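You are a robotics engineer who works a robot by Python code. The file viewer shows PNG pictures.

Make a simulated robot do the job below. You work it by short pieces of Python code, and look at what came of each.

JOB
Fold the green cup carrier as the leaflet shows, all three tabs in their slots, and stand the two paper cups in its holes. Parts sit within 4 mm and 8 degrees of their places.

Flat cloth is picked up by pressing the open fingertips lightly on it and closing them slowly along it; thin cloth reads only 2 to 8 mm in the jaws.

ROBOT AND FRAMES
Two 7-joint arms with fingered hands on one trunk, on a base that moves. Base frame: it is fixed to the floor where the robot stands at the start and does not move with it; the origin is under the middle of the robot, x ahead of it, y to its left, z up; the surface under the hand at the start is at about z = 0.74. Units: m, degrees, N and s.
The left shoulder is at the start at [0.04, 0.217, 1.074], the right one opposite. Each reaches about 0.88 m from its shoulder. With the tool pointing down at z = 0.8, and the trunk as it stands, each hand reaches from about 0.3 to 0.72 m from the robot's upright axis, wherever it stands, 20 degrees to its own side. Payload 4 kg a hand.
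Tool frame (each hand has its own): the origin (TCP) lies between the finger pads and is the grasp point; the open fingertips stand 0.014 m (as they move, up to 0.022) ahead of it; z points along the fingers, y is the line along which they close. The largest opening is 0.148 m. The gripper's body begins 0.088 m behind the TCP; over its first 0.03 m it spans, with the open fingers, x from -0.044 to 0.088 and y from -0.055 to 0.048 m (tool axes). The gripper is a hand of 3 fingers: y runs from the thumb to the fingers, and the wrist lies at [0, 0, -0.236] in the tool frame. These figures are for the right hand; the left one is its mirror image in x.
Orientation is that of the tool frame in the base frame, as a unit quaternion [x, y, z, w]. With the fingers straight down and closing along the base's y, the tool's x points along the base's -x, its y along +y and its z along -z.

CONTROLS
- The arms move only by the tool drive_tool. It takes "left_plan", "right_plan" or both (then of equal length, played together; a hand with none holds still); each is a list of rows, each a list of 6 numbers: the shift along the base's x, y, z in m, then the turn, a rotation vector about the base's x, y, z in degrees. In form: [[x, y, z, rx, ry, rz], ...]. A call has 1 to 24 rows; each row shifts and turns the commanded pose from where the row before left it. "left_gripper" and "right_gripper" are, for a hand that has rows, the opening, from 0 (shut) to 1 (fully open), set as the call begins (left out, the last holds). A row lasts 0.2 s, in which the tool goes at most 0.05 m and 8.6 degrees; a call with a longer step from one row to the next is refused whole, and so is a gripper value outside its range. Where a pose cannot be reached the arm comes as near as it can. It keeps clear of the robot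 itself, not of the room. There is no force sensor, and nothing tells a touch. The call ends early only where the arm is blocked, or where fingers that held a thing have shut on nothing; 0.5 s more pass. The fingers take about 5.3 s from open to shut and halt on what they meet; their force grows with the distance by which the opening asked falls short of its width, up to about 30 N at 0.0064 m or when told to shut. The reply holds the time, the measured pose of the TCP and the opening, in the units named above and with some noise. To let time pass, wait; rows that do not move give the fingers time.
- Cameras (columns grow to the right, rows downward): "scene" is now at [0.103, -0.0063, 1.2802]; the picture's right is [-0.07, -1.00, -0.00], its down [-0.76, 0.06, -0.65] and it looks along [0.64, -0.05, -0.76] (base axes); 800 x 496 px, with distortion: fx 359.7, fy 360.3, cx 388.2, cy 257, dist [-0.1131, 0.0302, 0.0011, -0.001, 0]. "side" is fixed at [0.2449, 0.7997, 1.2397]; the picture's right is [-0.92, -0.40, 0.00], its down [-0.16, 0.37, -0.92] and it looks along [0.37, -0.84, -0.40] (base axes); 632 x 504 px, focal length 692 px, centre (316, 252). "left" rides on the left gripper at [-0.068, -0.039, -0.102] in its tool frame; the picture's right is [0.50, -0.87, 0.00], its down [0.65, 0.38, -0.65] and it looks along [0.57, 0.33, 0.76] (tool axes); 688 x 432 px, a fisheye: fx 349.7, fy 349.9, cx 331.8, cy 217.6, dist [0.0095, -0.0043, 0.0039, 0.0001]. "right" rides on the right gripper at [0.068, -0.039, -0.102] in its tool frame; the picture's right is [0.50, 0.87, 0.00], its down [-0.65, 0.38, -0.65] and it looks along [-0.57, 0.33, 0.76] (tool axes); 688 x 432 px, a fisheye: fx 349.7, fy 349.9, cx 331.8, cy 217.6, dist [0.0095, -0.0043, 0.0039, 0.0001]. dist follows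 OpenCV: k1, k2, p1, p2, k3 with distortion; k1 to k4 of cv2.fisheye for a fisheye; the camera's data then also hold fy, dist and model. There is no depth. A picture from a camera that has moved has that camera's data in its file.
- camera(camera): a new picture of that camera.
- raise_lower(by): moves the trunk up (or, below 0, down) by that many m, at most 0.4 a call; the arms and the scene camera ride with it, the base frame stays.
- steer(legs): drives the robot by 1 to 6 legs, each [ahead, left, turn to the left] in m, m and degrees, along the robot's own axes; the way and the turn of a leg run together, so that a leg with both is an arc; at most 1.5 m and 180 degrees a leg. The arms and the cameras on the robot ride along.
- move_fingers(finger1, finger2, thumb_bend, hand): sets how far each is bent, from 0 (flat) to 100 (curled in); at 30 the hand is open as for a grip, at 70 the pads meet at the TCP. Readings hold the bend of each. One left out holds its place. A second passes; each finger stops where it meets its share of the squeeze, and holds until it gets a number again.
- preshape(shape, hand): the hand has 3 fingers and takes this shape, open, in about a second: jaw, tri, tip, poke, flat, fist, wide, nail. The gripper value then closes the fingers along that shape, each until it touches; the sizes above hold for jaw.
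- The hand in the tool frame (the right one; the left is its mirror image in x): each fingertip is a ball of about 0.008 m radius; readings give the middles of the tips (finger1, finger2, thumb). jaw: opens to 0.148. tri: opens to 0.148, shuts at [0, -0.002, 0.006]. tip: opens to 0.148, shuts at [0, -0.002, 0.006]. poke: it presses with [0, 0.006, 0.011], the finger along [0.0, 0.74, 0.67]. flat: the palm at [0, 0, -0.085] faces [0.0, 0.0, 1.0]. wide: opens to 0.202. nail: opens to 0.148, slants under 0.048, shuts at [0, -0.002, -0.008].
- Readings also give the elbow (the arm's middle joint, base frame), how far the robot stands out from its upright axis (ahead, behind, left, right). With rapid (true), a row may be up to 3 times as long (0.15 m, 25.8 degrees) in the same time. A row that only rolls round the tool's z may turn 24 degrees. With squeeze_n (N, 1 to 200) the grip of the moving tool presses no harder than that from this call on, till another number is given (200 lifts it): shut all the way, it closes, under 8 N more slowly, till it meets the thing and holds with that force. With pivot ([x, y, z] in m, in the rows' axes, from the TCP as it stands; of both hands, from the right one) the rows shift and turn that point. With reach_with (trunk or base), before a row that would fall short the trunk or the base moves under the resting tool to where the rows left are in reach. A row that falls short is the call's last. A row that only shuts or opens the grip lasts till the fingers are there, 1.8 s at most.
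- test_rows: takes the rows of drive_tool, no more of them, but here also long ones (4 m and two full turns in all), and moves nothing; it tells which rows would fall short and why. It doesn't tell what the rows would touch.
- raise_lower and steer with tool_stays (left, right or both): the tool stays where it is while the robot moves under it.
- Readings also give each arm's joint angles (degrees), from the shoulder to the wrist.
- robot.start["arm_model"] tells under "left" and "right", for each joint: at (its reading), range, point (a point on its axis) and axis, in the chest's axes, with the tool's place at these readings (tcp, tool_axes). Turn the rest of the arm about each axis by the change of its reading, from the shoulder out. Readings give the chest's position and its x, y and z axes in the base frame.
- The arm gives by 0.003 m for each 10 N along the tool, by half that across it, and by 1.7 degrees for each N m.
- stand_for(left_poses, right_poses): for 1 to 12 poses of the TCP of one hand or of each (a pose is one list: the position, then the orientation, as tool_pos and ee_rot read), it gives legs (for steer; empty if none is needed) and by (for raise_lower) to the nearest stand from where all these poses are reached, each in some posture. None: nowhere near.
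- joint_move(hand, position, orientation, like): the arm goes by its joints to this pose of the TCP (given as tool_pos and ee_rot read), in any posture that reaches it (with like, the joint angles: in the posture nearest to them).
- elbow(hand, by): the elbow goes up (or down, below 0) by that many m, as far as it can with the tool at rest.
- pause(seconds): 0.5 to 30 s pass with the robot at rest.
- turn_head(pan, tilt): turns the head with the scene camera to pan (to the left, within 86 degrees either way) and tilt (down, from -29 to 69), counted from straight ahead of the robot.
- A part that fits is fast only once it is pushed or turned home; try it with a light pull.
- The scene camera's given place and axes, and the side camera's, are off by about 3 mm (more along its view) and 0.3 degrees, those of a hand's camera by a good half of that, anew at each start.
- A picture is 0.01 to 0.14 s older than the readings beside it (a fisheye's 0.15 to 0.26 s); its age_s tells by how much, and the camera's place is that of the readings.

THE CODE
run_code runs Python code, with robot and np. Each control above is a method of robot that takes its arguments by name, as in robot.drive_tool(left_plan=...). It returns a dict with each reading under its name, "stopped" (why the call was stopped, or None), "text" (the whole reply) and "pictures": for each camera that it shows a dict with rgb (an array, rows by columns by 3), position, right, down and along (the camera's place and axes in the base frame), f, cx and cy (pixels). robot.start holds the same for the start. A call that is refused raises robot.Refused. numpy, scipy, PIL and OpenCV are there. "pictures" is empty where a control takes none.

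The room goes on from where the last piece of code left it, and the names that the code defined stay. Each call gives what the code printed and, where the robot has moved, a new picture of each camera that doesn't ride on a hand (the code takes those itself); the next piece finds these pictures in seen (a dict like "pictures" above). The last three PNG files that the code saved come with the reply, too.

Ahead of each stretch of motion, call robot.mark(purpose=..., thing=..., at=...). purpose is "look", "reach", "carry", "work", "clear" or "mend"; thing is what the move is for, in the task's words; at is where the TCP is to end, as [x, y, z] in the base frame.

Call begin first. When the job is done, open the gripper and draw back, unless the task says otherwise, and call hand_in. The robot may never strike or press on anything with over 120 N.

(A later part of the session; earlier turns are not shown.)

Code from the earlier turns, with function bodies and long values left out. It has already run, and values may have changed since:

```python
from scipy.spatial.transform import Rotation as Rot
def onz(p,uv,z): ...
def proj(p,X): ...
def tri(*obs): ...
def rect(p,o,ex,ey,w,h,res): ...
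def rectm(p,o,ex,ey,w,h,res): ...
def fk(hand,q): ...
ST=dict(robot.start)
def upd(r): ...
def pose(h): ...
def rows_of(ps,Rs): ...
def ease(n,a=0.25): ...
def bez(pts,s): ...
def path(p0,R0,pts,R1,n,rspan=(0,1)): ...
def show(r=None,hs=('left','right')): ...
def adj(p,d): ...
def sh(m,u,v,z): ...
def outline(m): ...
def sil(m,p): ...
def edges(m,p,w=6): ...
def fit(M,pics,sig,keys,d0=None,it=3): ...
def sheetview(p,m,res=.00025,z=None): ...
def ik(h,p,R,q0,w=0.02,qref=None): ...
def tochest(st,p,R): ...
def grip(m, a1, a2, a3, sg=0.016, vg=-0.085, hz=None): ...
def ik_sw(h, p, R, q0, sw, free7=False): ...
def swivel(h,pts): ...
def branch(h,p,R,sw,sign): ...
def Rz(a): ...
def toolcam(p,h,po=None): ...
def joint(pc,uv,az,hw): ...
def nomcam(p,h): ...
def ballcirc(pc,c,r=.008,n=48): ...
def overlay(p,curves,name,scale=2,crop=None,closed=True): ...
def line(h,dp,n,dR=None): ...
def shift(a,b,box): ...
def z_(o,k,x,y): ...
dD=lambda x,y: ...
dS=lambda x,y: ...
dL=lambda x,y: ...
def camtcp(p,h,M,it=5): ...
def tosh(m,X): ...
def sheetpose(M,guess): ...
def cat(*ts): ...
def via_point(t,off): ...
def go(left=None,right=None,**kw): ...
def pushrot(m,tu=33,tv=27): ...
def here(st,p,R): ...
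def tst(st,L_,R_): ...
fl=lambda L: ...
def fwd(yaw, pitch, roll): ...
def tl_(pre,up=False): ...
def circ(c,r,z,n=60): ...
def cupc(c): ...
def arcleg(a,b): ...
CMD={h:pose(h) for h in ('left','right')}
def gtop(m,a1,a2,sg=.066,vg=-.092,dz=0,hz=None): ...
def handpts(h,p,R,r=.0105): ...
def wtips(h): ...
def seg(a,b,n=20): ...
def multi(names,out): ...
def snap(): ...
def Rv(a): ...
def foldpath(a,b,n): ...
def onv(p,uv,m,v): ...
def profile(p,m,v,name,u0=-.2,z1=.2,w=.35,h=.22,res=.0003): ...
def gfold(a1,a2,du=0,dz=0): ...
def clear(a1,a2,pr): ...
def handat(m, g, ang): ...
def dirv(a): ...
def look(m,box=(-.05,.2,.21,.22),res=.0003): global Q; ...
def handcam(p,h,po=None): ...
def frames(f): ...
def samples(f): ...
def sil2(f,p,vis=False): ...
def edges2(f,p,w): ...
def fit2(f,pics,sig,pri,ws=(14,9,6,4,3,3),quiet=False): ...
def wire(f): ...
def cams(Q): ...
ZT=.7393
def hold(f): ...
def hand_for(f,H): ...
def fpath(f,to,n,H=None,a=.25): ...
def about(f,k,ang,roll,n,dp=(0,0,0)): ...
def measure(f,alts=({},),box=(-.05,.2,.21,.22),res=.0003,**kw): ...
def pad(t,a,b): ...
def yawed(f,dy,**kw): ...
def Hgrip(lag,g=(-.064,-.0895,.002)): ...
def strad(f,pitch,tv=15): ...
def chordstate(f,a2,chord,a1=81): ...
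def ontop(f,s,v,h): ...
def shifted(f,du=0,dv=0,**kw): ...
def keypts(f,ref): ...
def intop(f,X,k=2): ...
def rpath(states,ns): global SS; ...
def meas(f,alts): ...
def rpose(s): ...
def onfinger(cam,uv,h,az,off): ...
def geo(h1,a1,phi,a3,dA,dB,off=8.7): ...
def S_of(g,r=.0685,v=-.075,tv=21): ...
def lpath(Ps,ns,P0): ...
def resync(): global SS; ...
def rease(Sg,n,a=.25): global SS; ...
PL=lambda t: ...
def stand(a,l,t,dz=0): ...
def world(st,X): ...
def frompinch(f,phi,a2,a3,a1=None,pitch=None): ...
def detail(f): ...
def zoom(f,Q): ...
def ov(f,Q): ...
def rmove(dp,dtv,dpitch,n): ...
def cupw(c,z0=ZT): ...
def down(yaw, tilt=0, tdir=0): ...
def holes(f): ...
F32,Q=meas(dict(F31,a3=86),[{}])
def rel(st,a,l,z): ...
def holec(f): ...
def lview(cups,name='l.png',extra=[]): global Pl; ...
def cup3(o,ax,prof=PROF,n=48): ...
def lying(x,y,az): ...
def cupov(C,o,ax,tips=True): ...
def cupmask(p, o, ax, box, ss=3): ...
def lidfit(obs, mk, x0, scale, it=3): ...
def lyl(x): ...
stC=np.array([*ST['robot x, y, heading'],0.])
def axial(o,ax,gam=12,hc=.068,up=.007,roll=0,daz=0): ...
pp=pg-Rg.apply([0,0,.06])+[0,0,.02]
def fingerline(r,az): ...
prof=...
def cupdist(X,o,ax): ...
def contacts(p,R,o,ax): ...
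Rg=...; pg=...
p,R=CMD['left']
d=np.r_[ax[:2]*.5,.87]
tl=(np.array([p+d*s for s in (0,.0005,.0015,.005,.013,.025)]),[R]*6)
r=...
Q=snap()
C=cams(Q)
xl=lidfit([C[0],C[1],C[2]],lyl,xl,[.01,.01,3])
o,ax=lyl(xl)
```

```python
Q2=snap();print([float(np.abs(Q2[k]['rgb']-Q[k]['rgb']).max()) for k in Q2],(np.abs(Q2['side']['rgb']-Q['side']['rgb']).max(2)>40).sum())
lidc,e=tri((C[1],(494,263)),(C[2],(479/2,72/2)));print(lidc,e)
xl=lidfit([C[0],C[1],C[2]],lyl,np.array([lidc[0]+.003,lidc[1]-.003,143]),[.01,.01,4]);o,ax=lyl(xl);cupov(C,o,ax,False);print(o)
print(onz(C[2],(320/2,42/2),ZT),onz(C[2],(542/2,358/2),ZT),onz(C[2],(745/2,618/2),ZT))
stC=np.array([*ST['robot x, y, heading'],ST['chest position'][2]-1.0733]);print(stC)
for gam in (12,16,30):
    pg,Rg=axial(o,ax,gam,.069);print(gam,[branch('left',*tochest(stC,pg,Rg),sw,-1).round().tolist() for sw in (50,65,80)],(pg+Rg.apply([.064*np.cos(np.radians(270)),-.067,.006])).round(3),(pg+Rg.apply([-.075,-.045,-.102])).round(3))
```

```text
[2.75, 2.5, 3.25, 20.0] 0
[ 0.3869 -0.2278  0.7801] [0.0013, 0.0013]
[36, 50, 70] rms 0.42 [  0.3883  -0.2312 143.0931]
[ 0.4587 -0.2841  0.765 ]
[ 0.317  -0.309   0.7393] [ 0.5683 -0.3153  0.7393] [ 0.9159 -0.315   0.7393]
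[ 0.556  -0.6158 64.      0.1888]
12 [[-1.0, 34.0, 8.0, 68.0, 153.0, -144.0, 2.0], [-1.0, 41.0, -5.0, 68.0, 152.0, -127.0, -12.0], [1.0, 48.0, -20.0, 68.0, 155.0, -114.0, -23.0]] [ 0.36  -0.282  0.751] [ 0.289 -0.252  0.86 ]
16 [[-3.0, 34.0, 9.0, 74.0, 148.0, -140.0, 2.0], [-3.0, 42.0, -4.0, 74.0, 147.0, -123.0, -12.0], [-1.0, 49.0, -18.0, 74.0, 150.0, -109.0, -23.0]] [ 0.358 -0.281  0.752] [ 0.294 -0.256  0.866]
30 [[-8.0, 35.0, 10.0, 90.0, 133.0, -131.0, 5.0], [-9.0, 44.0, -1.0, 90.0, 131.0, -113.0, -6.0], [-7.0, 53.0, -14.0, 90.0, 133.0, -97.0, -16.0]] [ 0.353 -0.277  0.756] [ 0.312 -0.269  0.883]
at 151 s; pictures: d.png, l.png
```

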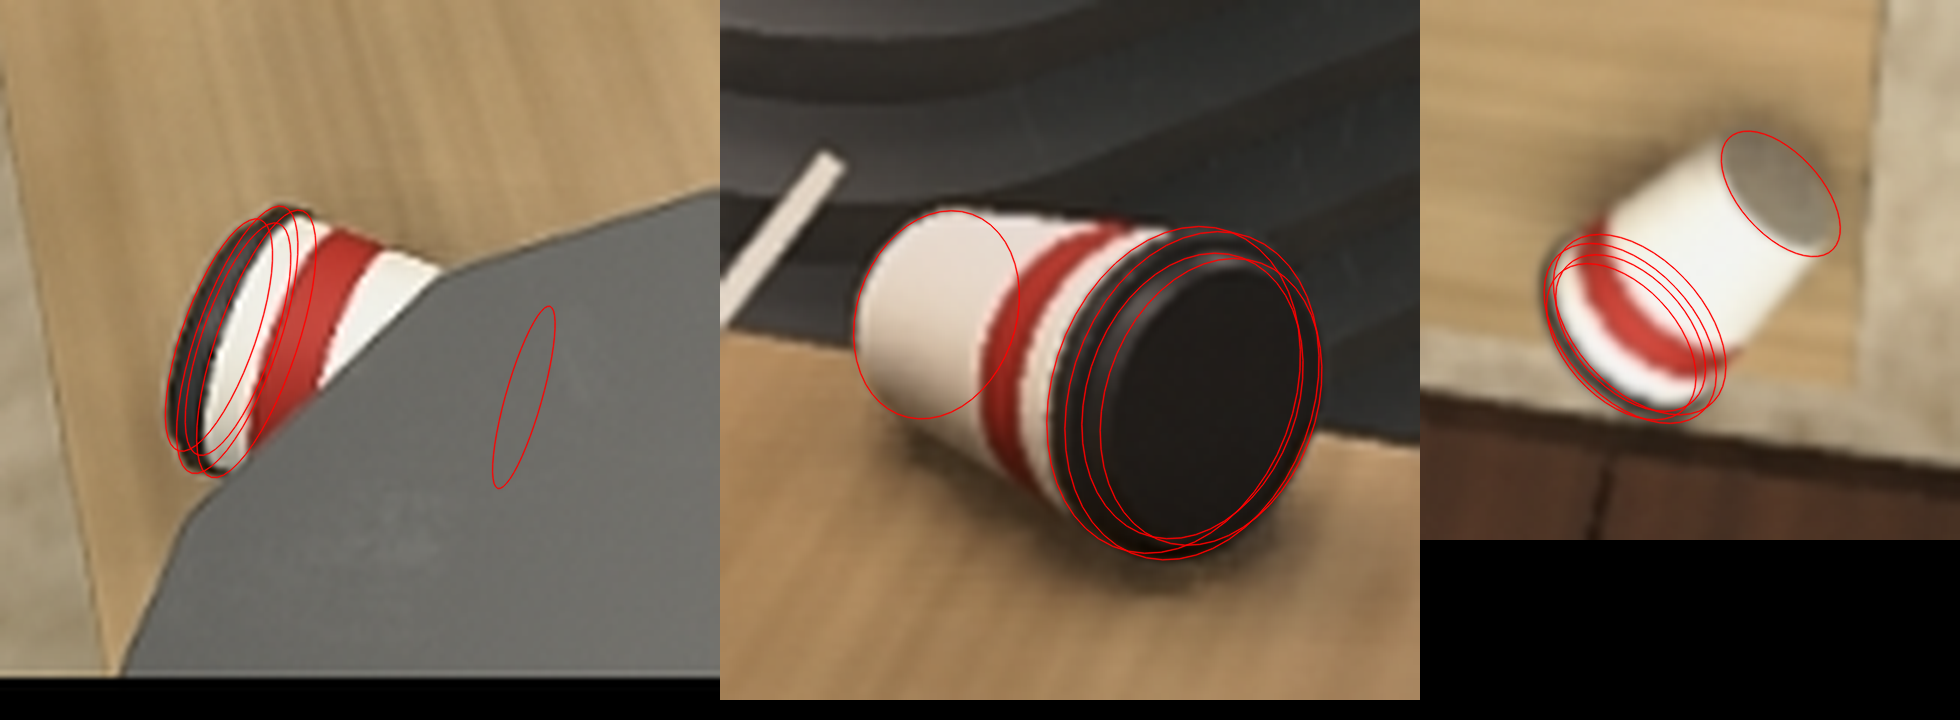

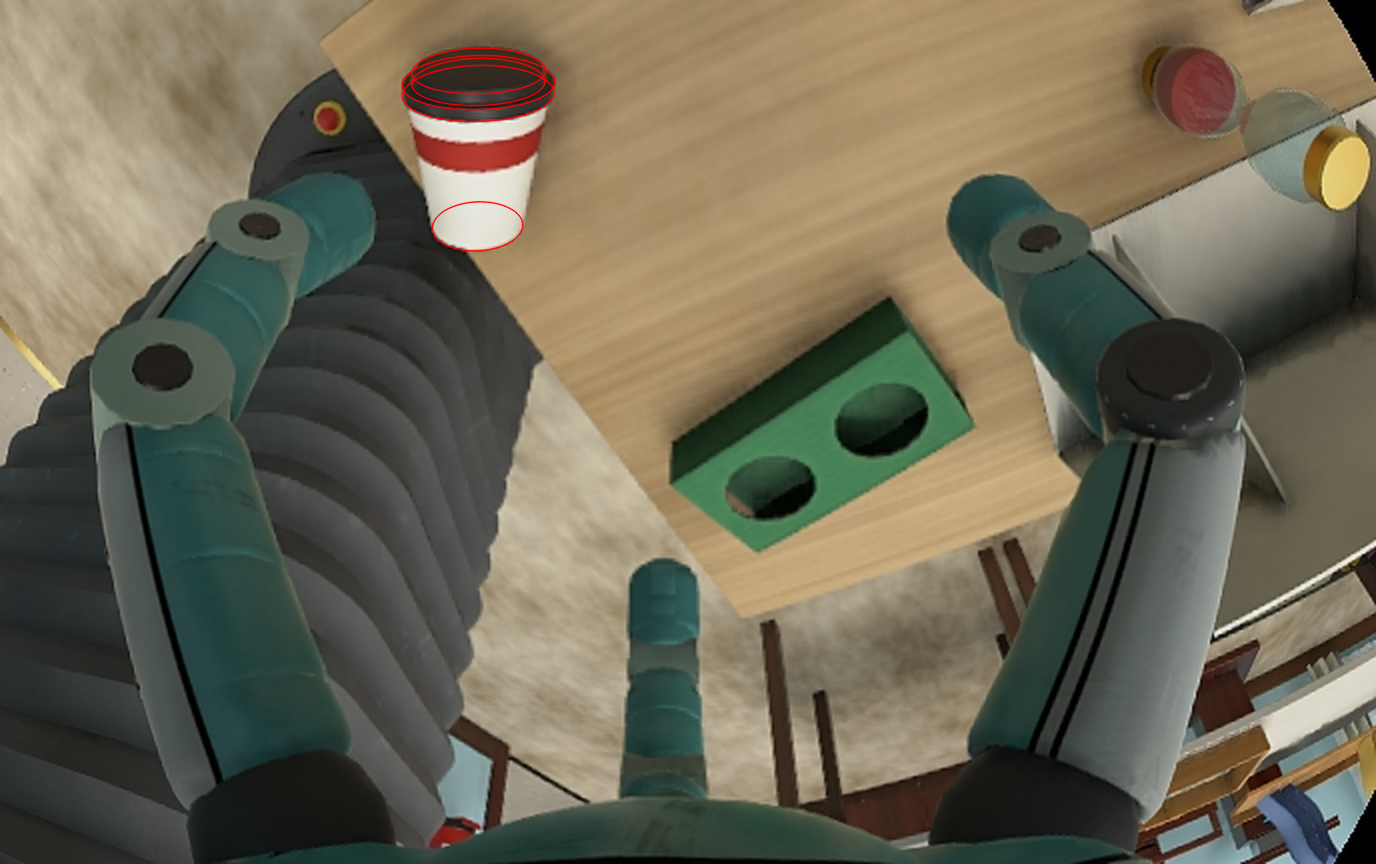

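```python
pg,Rg=axial(o,ax,13,.069,.007);pp,Rp=axial(o,ax,18,.069,.007);pp=pp-Rp.apply([0,0,.058])+[0,0,.015]
p,R=CMD['left'];tl=path(p,R,[pp+np.r_[ax[:2]*.03,.09],pp],Rp,23,(0,.92))
print([round(float(cupdist(np.vstack([a+b.apply(fingerline(.067,k)) for k in (150,30,270)]),o,ax)[0].min()),3) for a,b in zip(*tl)])
robot.mark(purpose='mend',thing='paper cup',at=[float(x) for x in pp])
r=go(tl)
Q=snap();Q['pose']={h:pose(h) for h in CMD};C=cams(Q)
xl=lidfit([C[0],C[1],C[2]],lyl,xl,[.01,.01,4]);xh=lidfit([C[2]],lyl,xl,[.003,.003,1]);o,ax=lyl(xl);cupov(C,o,ax)
```

```text
[0.2, 0.199, 0.197, 0.194, 0.19, 0.185, 0.179, 0.173, 0.161, 0.147, 0.135, 0.123, 0.112, 0.103, 0.094, 0.085, 0.075, 0.065, 0.056, 0.05, 0.046, 0.044, 0.042, 0.042]
stopped: None clock 156.1
left [0.3576, -0.2093, 0.8262] [0.471, 0.708, -0.034, 0.525] w 0.1161 bend [38.0, 38.0, 39.0] 
  tips [[-0.0599, 0.0342, 0.0048], [0.0575, 0.0339, 0.0059], [-0.0001, -0.0674, 0.0062]] 
  q [7.5, 63.4, -36.2, 74.0, 162.2, -102.0, -31.3] elbow [0.1099, -0.3044, 1.0916]
  err left [-0.8 -0.6  0.3] [-0.08 -0.   -0.4 ]
[37, 34, 55] rms 0.52 [  0.389   -0.2317 143.3604]
[55] rms 0.46 [  0.3896  -0.2317 143.1704]
at 156 s; pictures: scene, side, d.png, l.png
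```

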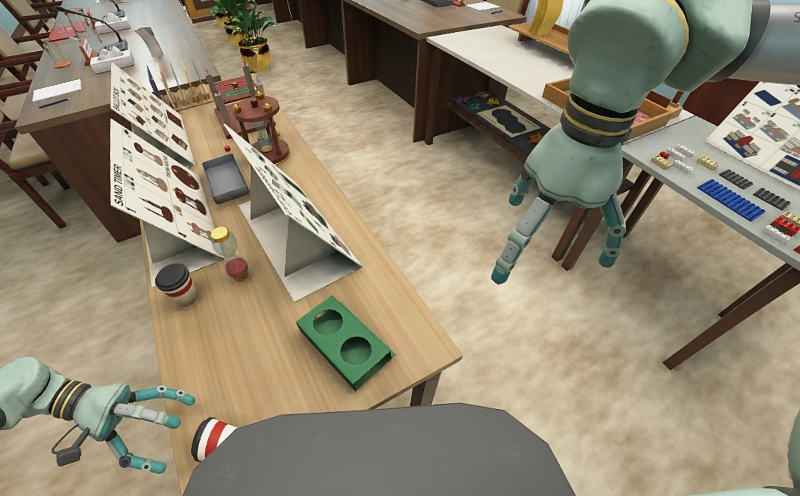

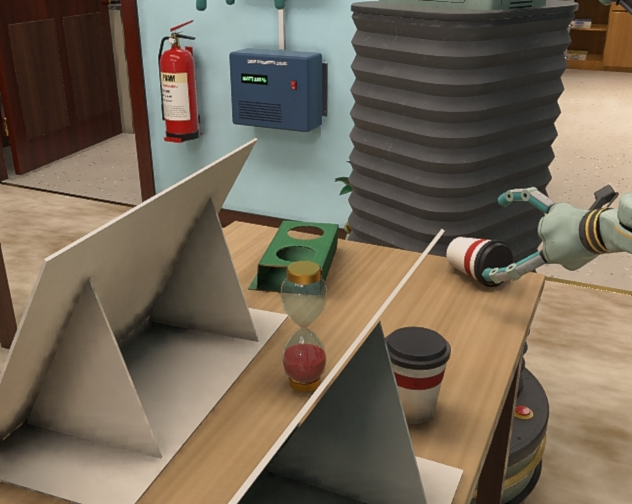

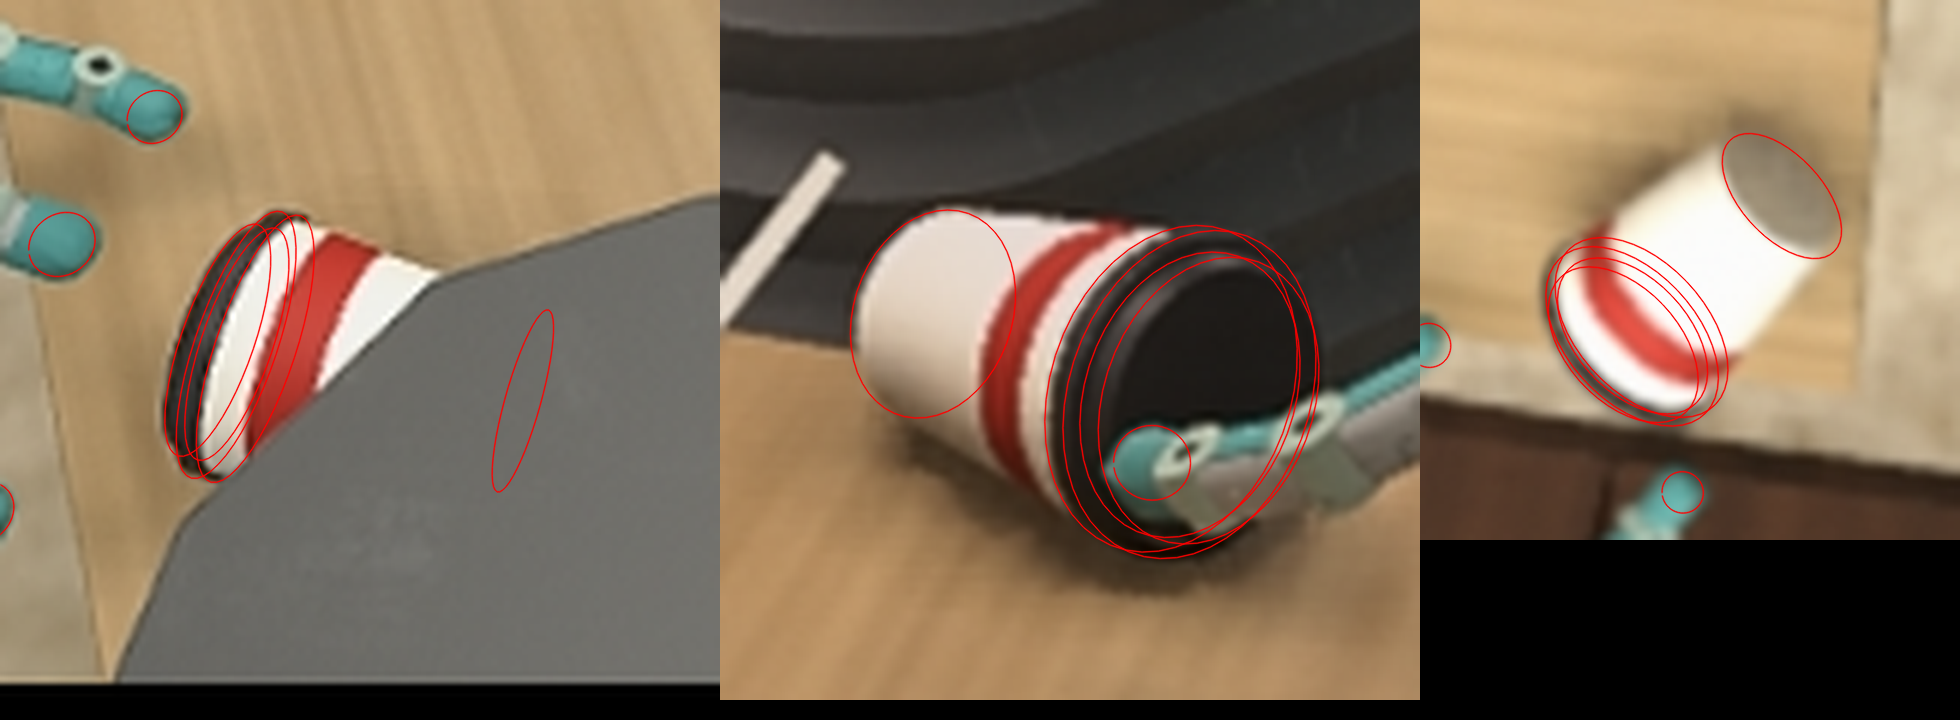

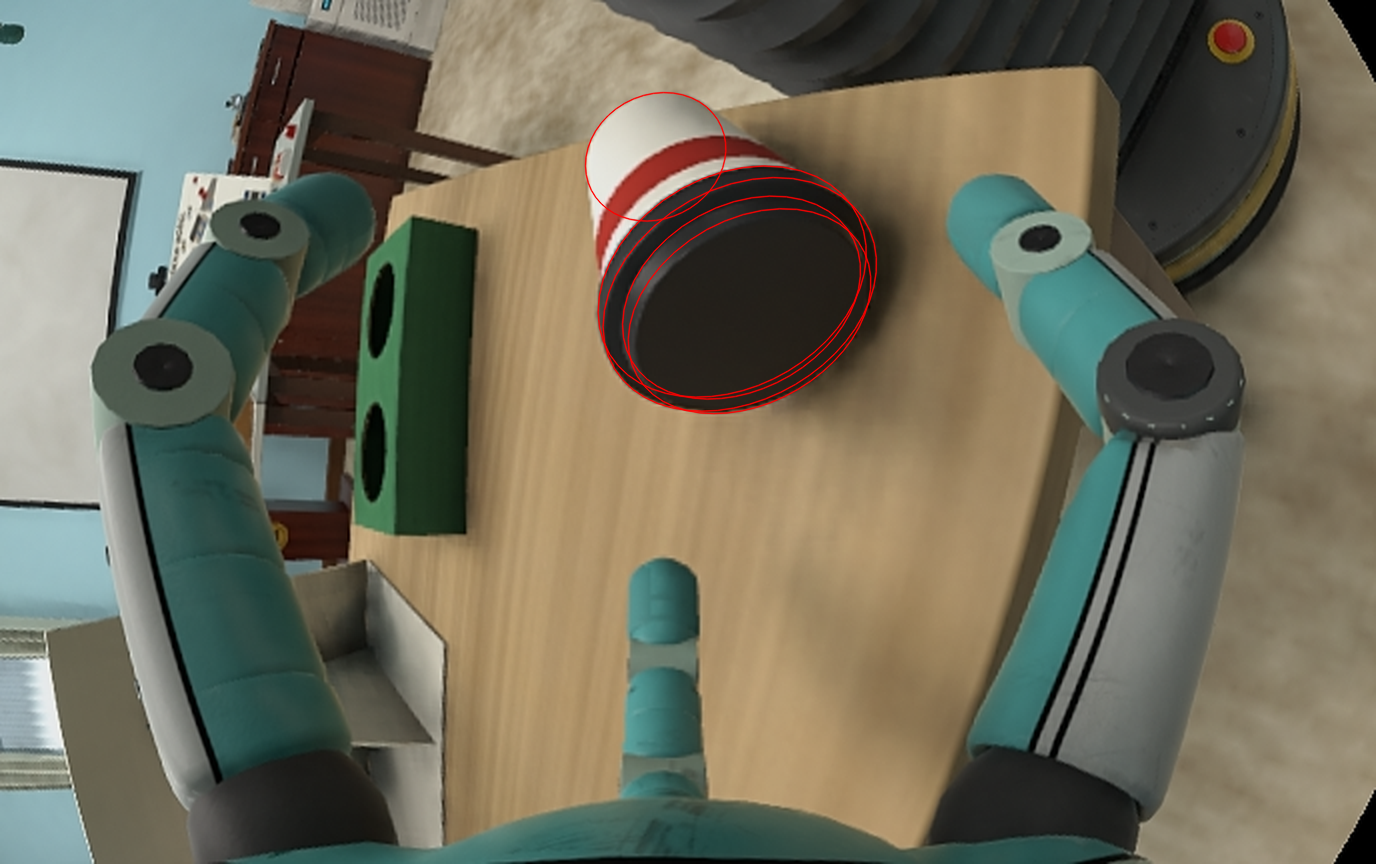

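```python
o,ax=lyl((xl+xh)/2);pg,Rg=axial(o,ax,13,.0685,.007);pg=pg+[.0006,.0005,0]
p,R=CMD['left'];tl=path(p,R,[pg-Rg.apply([0,0,.02])+[0,0,.002],pg],Rg,12)
print([round(float(cupdist(np.vstack([a+b.apply(fingerline(.067,k)) for k in (150,30,270)]),o,ax)[0].min()),3) for a,b in zip(*tl)])
robot.mark(purpose='mend',thing='paper cup',at=[float(x) for x in pg])
r=go(tl)
Q=snap();Q['pose']={h:pose(h) for h in CMD};C=cams(Q)
xl=lidfit([C[0],C[1],C[2]],lyl,xl,[.01,.01,1]);o,ax=lyl(xl);cupov(C,o,ax);contacts(*pose('left'),o,ax)
```

```text
[0.042, 0.041, 0.038, 0.034, 0.029, 0.024, 0.02, 0.016, 0.014, 0.015, 0.016, 0.017, 0.017]
stopped: None clock 158.9
left [0.4006, -0.2401, 0.7862] [0.456, 0.691, -0.032, 0.561] w 0.1161 bend [38.0, 38.0, 39.0] 
  tips [[-0.0599, 0.0342, 0.0048], [0.0575, 0.0339, 0.0059], [-0.0001, -0.0674, 0.0062]] 
  q [6.2, 55.2, -37.1, 71.2, 159.5, -99.8, -34.1] elbow [0.1365, -0.3174, 1.0425]
  err left [-1.  -0.2  1.8] [ 0.18 -0.   -0.01]
[30, 32, 44] rms 0.85 [  0.3892  -0.2306 145.4431]
  az 150 r 0.0330 tip h 0.0623 seg 0 tip gap -0.0003 z 0.0754
  az 30 r 0.0477 tip h 0.0736 seg 2 tip gap 0.0000 z 0.0226
  az 270 r 0.0471 tip h 0.0766 seg 1 tip gap 0.0007 z 0.0227
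at 159 s; pictures: scene, side, d.png, l.png
```

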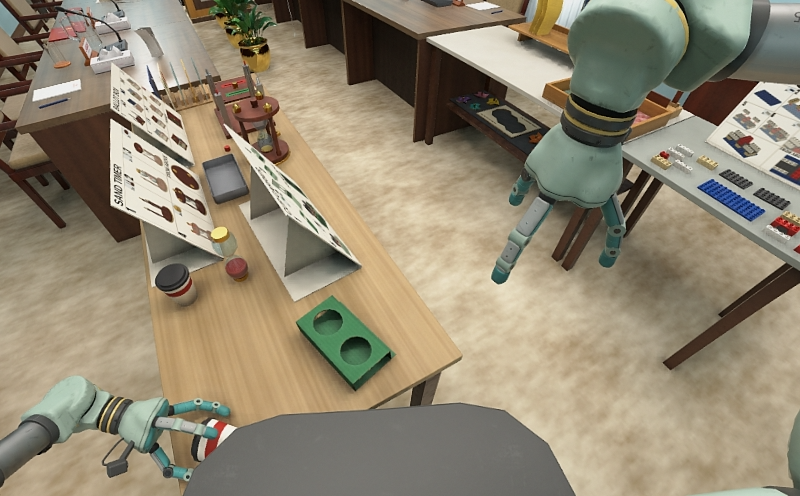

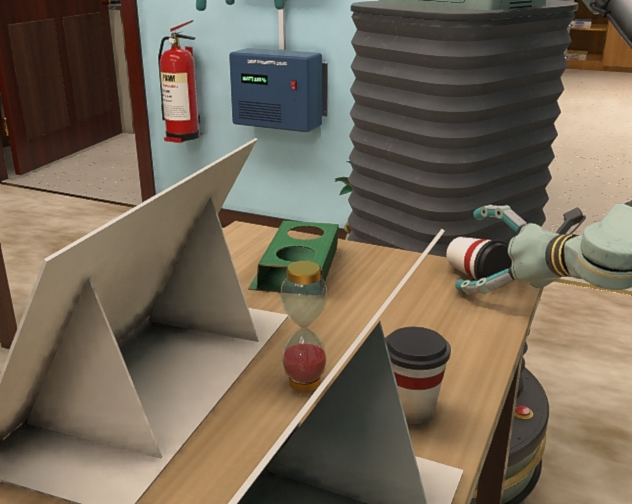

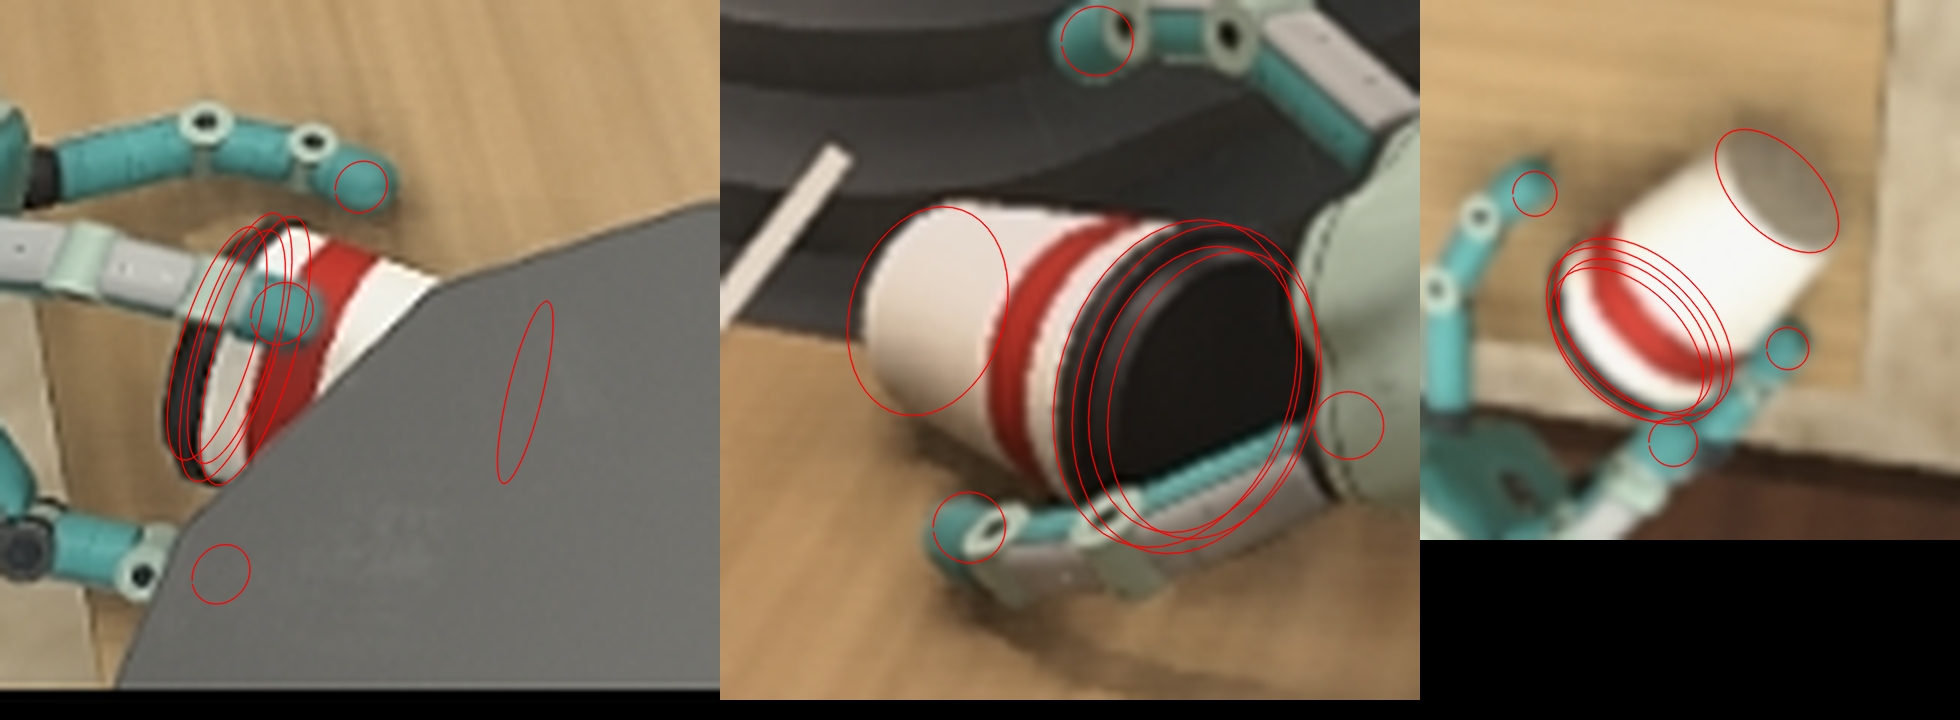

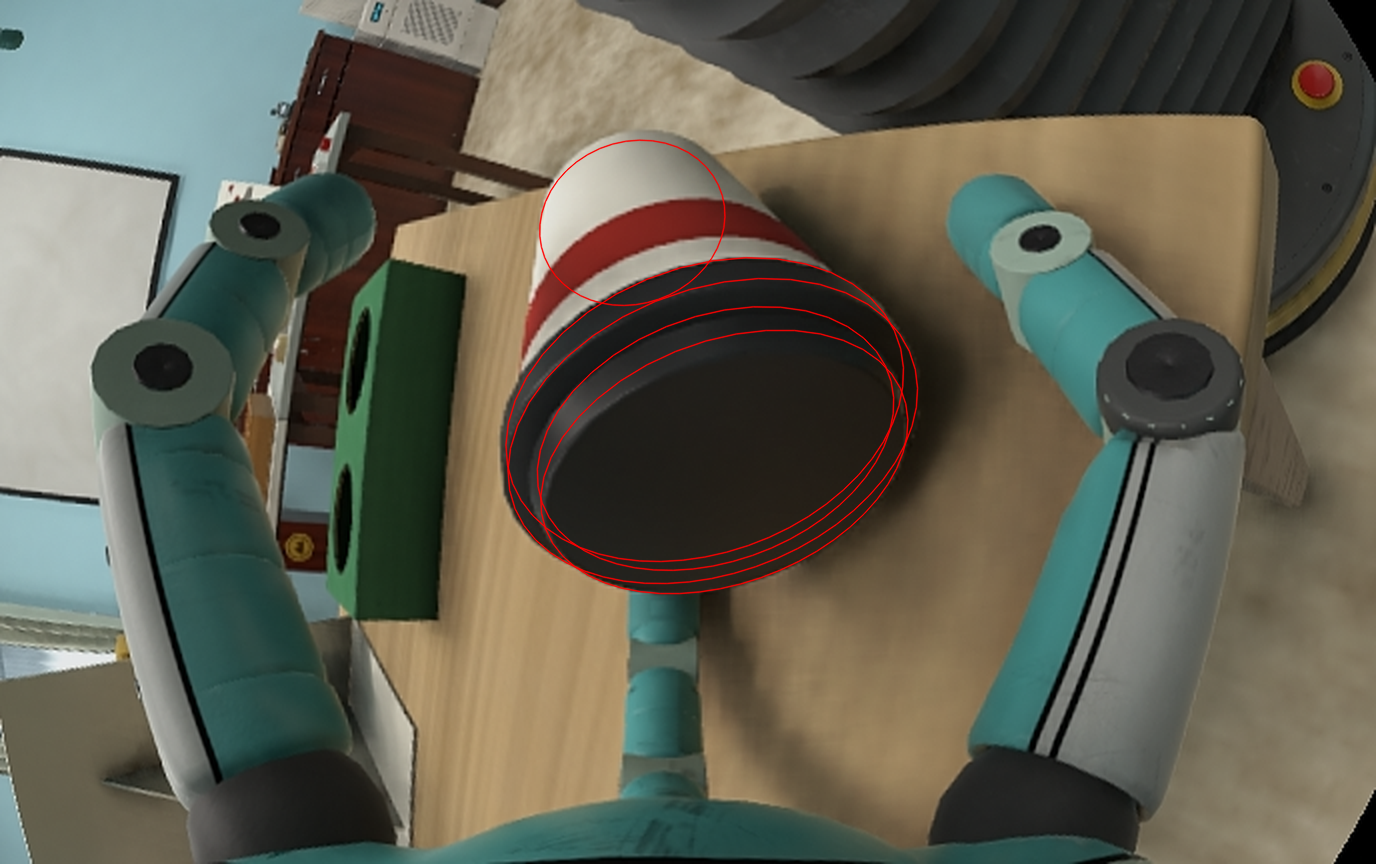

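```python
tl=pad(line('left',(0,0,-.005),5),1,4)
r=go(tl,left_gripper=0,squeeze_n=8)
def freec(x):  # lid centre xyz, azimuth, elevation
    a,e=np.radians(x[3:5]);ax=np.array([np.cos(a)*np.cos(e),np.sin(a)*np.cos(e),np.sin(e)]);return x[:3]-ax*.089,ax
Q=snap();Q['pose']={h:pose(h) for h in CMD};C=cams(Q)
xf=lidfit([C[0],C[1],C[2]],freec,np.r_[o+ax*.089,143.3,8.6],[.01,.01,.01,1,1]);o,ax=freec(xf);cupov(C,o,ax);print(cupdist(wtips('left'),o,ax))
```

```text
stopped: None clock 163.7
left [0.4019, -0.2401, 0.783] [0.455, 0.689, -0.032, 0.563] w 0.0677 bend [56.0, 52.0, 50.0] 
  tips [[-0.0297, 0.0168, 0.0056], [0.0356, 0.023, 0.0046], [0.0003, -0.0449, 0.007]] 
  q [6.5, 54.6, -37.2, 69.8, 160.0, -100.7, -34.4] elbow [0.1435, -0.319, 1.0424]
  err left [ 0.3 -0.2  3.6] [ 0.   -0.29 -0.03]
[24, 25, 42] rms 0.58 [  0.3882  -0.2308   0.7789 143.5468   8.8202]
(array([-0.0022, -0.0016, -0.0005]), array([0.0604, 0.0728, 0.0715]))
at 164 s; pictures: scene, side, d.png, l.png
```

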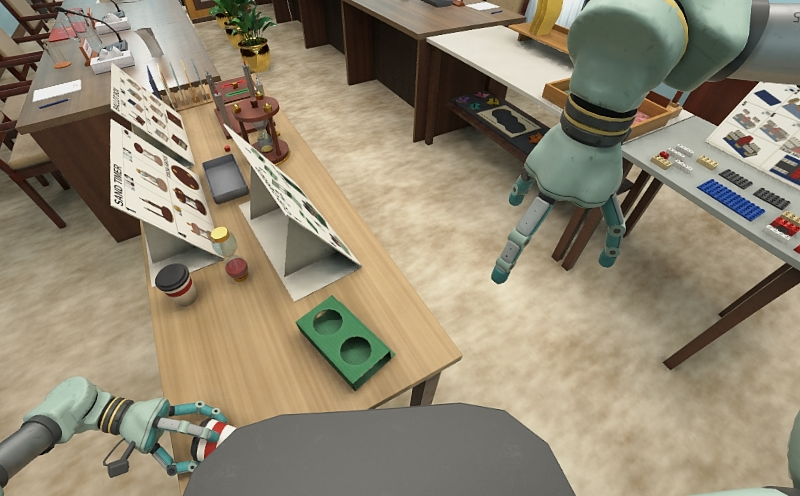

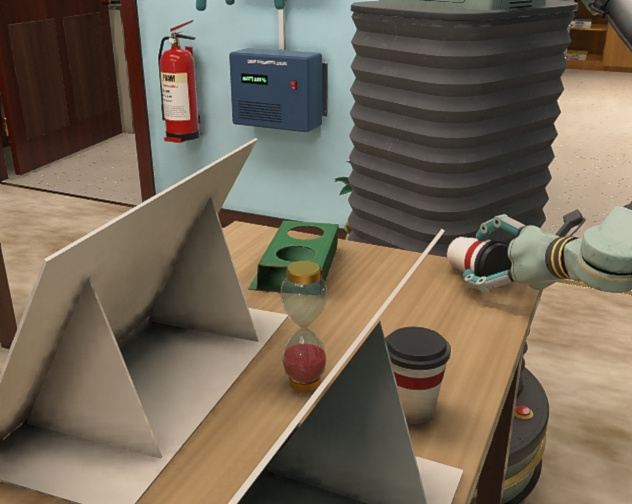

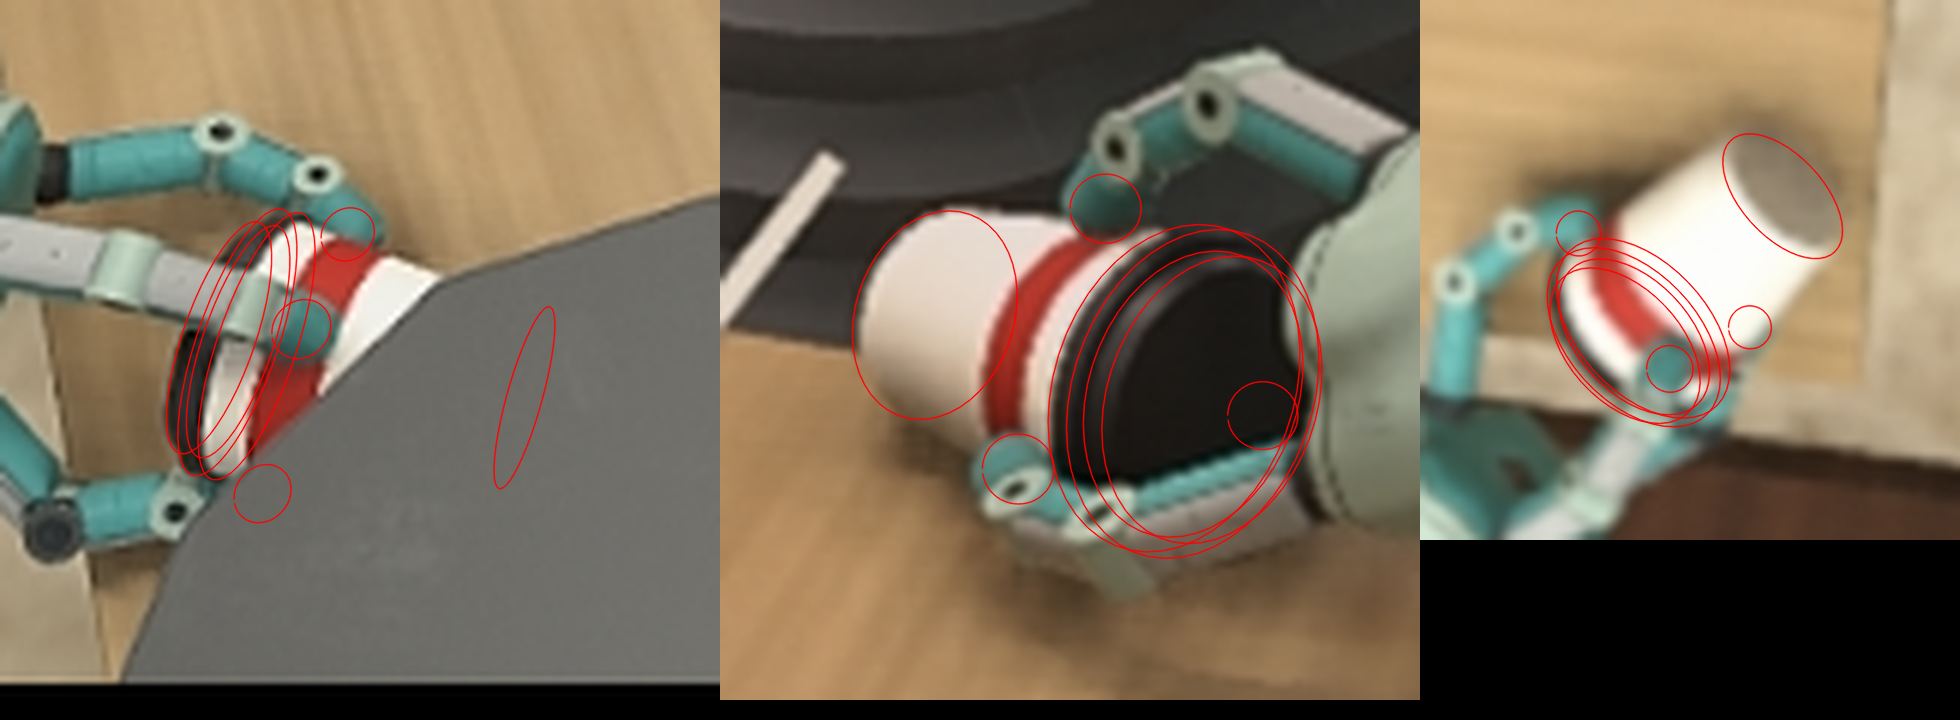

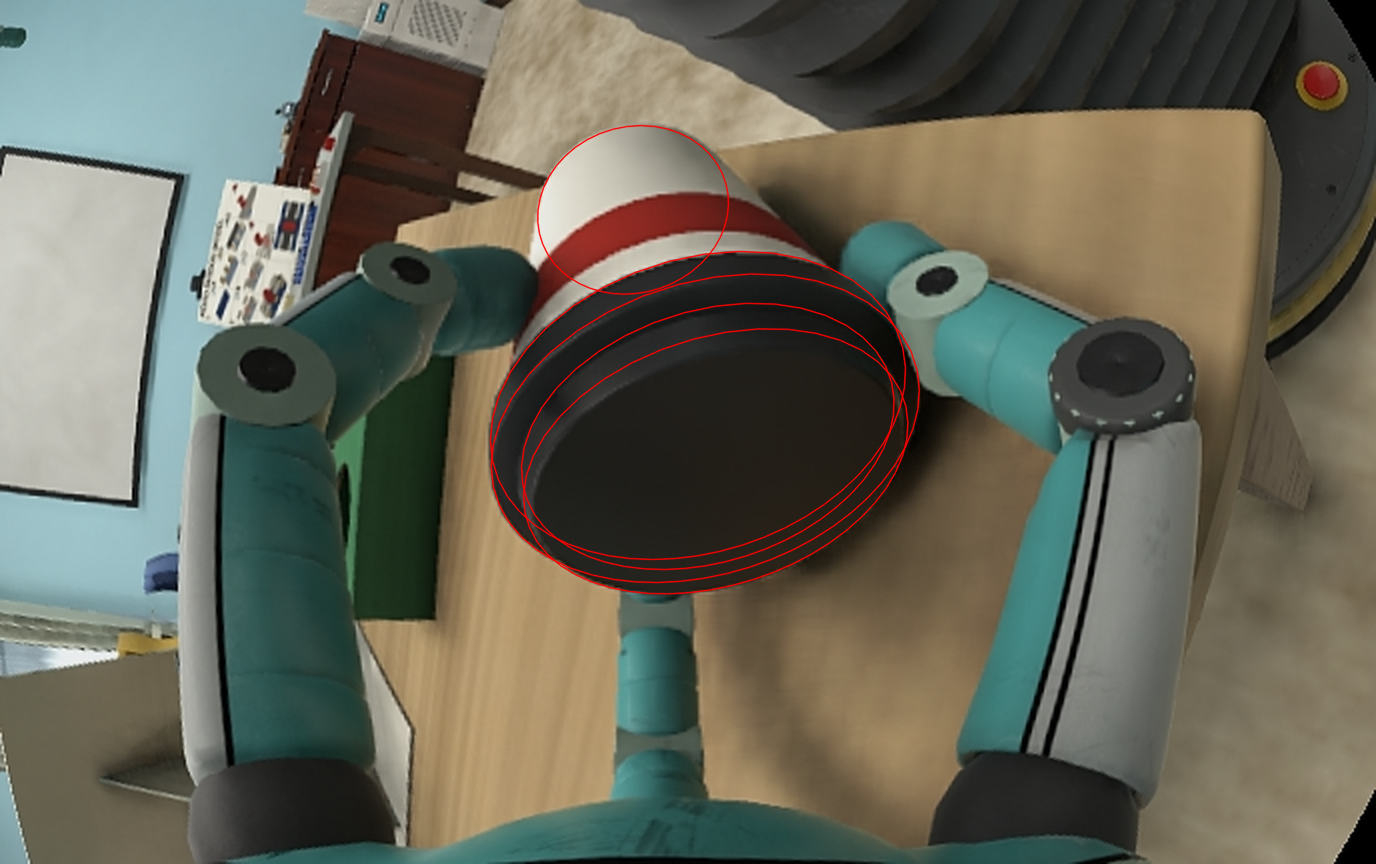

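```python
hN,hF=holes(F32);pm,Rm_=pose('left');ot=Rm_.inv().apply(o-pm);at=Rm_.inv().apply(ax)
def upright(a): c=np.cross(a,[0,0,1]);n=np.linalg.norm(c);return Rot.from_rotvec(c/max(n,1e-9)*np.arctan2(n,a[2]))
p,R=CMD['left'];R1=Rz(-55)*upright(R.apply(at))*R;o0=p+R.apply(ot)
ob,Rs=path(o0,R,[o0+[0,0,.09],np.array([.48,-.15,.85]),hN+[-.03,0,.07],hN+[0,0,.02]],R1,24,(.06,.82))
tl=(np.array([b-r_.apply(ot) for b,r_ in zip(ob,Rs)]),Rs)
for b,r_ in list(zip(ob,Rs))[::2]:
    X=np.vstack(cup3(b,r_.apply(at)));print(b.round(3),'low %.3f'%(X[:,2].min()-ZT),'u %.3f'%tosh(F32,X)[:,0].max(),'cam',(b-r_.apply(ot)+r_.apply([-.085,-.05,-.105])).round(2))
print(np.linalg.norm(np.array(rows_of(*tl))[:,3:],axis=1).max())
robot.mark(purpose='carry',thing='paper cup',at=[float(x) for x in tl[0][-1]])
r=go(tl)
def upc(x):  # lid centre xyz, lean in x and y (degrees)
    a=np.r_[np.tan(np.radians(x[3:5])),1];a/=np.linalg.norm(a);return x[:3]-a*.089,a
def inhand():
    global Q,C,o,ax
    Q=snap();Q['pose']={h:pose(h) for h in CMD};C=cams(Q);pm,Rm_=pose('left');o=pm+Rm_.apply(ot);ax=Rm_.apply(at);print('expected',o,ax)
    xf=lidfit([C[0],C[2]],upc,np.r_[o+ax*.089,np.degrees(np.arctan(ax[:2]/ax[2]))],[.01,.01,.01,1,1]);o,ax=upc(xf);print('fit',o,ax)
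if r: inhand();cupov(C,o,ax);overlay(C[2],[proj(C[2],k) for k in cup3(o,ax)+holec(F32)+wire(F32)],'l.png',2,closed=False)
```

```text
[ 0.459 -0.283  0.761] low -0.004 u -0.194 cam [ 0.29 -0.26  0.86]
[ 0.459 -0.283  0.768] low 0.003 u -0.194 cam [ 0.29 -0.26  0.87]
[ 0.46  -0.279  0.786] low 0.021 u -0.191 cam [ 0.29 -0.26  0.89]
[ 0.466 -0.263  0.812] low 0.048 u -0.179 cam [ 0.31 -0.24  0.93]
[ 0.486 -0.239  0.831] low 0.070 u -0.152 cam [ 0.34 -0.23  0.97]
[ 0.517 -0.219  0.841] low 0.083 u -0.117 cam [ 0.39 -0.22  0.99]
[ 0.552 -0.207  0.845] low 0.090 u -0.079 cam [ 0.43 -0.22  1.01]
[ 0.589 -0.202  0.844] low 0.095 u -0.039 cam [ 0.48 -0.24  1.01]
[ 0.627 -0.202  0.841] low 0.097 u 0.003 cam [ 0.53 -0.26  1.01]
[ 0.663 -0.206  0.833] low 0.094 u 0.042 cam [ 0.58 -0.28  1.  ]
[ 0.692 -0.21   0.823] low 0.083 u 0.069 cam [ 0.61 -0.28  0.99]
[ 0.707 -0.212  0.812] low 0.073 u 0.083 cam [ 0.62 -0.29  0.98]
[ 0.711 -0.213  0.807] low 0.068 u 0.087 cam [ 0.62 -0.29  0.97]
6.954171990143219
stopped: None clock 169.6
left [0.7121, -0.2192, 0.8813] [0.868, 0.485, 0.052, -0.094] w 0.0662 bend [58.0, 51.0, 50.0] 
  tips [[-0.0265, 0.0151, 0.0051], [0.0368, 0.0214, 0.0059], [0.0003, -0.0449, 0.007]] 
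  q [58.8, 15.9, -81.3, 110.8, 98.4, -132.2, 40.6] elbow [0.447, -0.1744, 1.0833]
  err left [ 0.6 -0.1  1. ] [-0.19  0.12 -0.07]
expected [ 0.7114 -0.2129  0.808 ] [0.0022 0.0032 1.    ]
[7, 49] rms 0.64 [ 0.7133 -0.2105  0.8985  2.6087 -3.3918]
fit [ 0.7093 -0.2052  0.8097] [ 0.0454 -0.0591  0.9972]
at 170 s; pictures: scene, side, d.png, l.png
```

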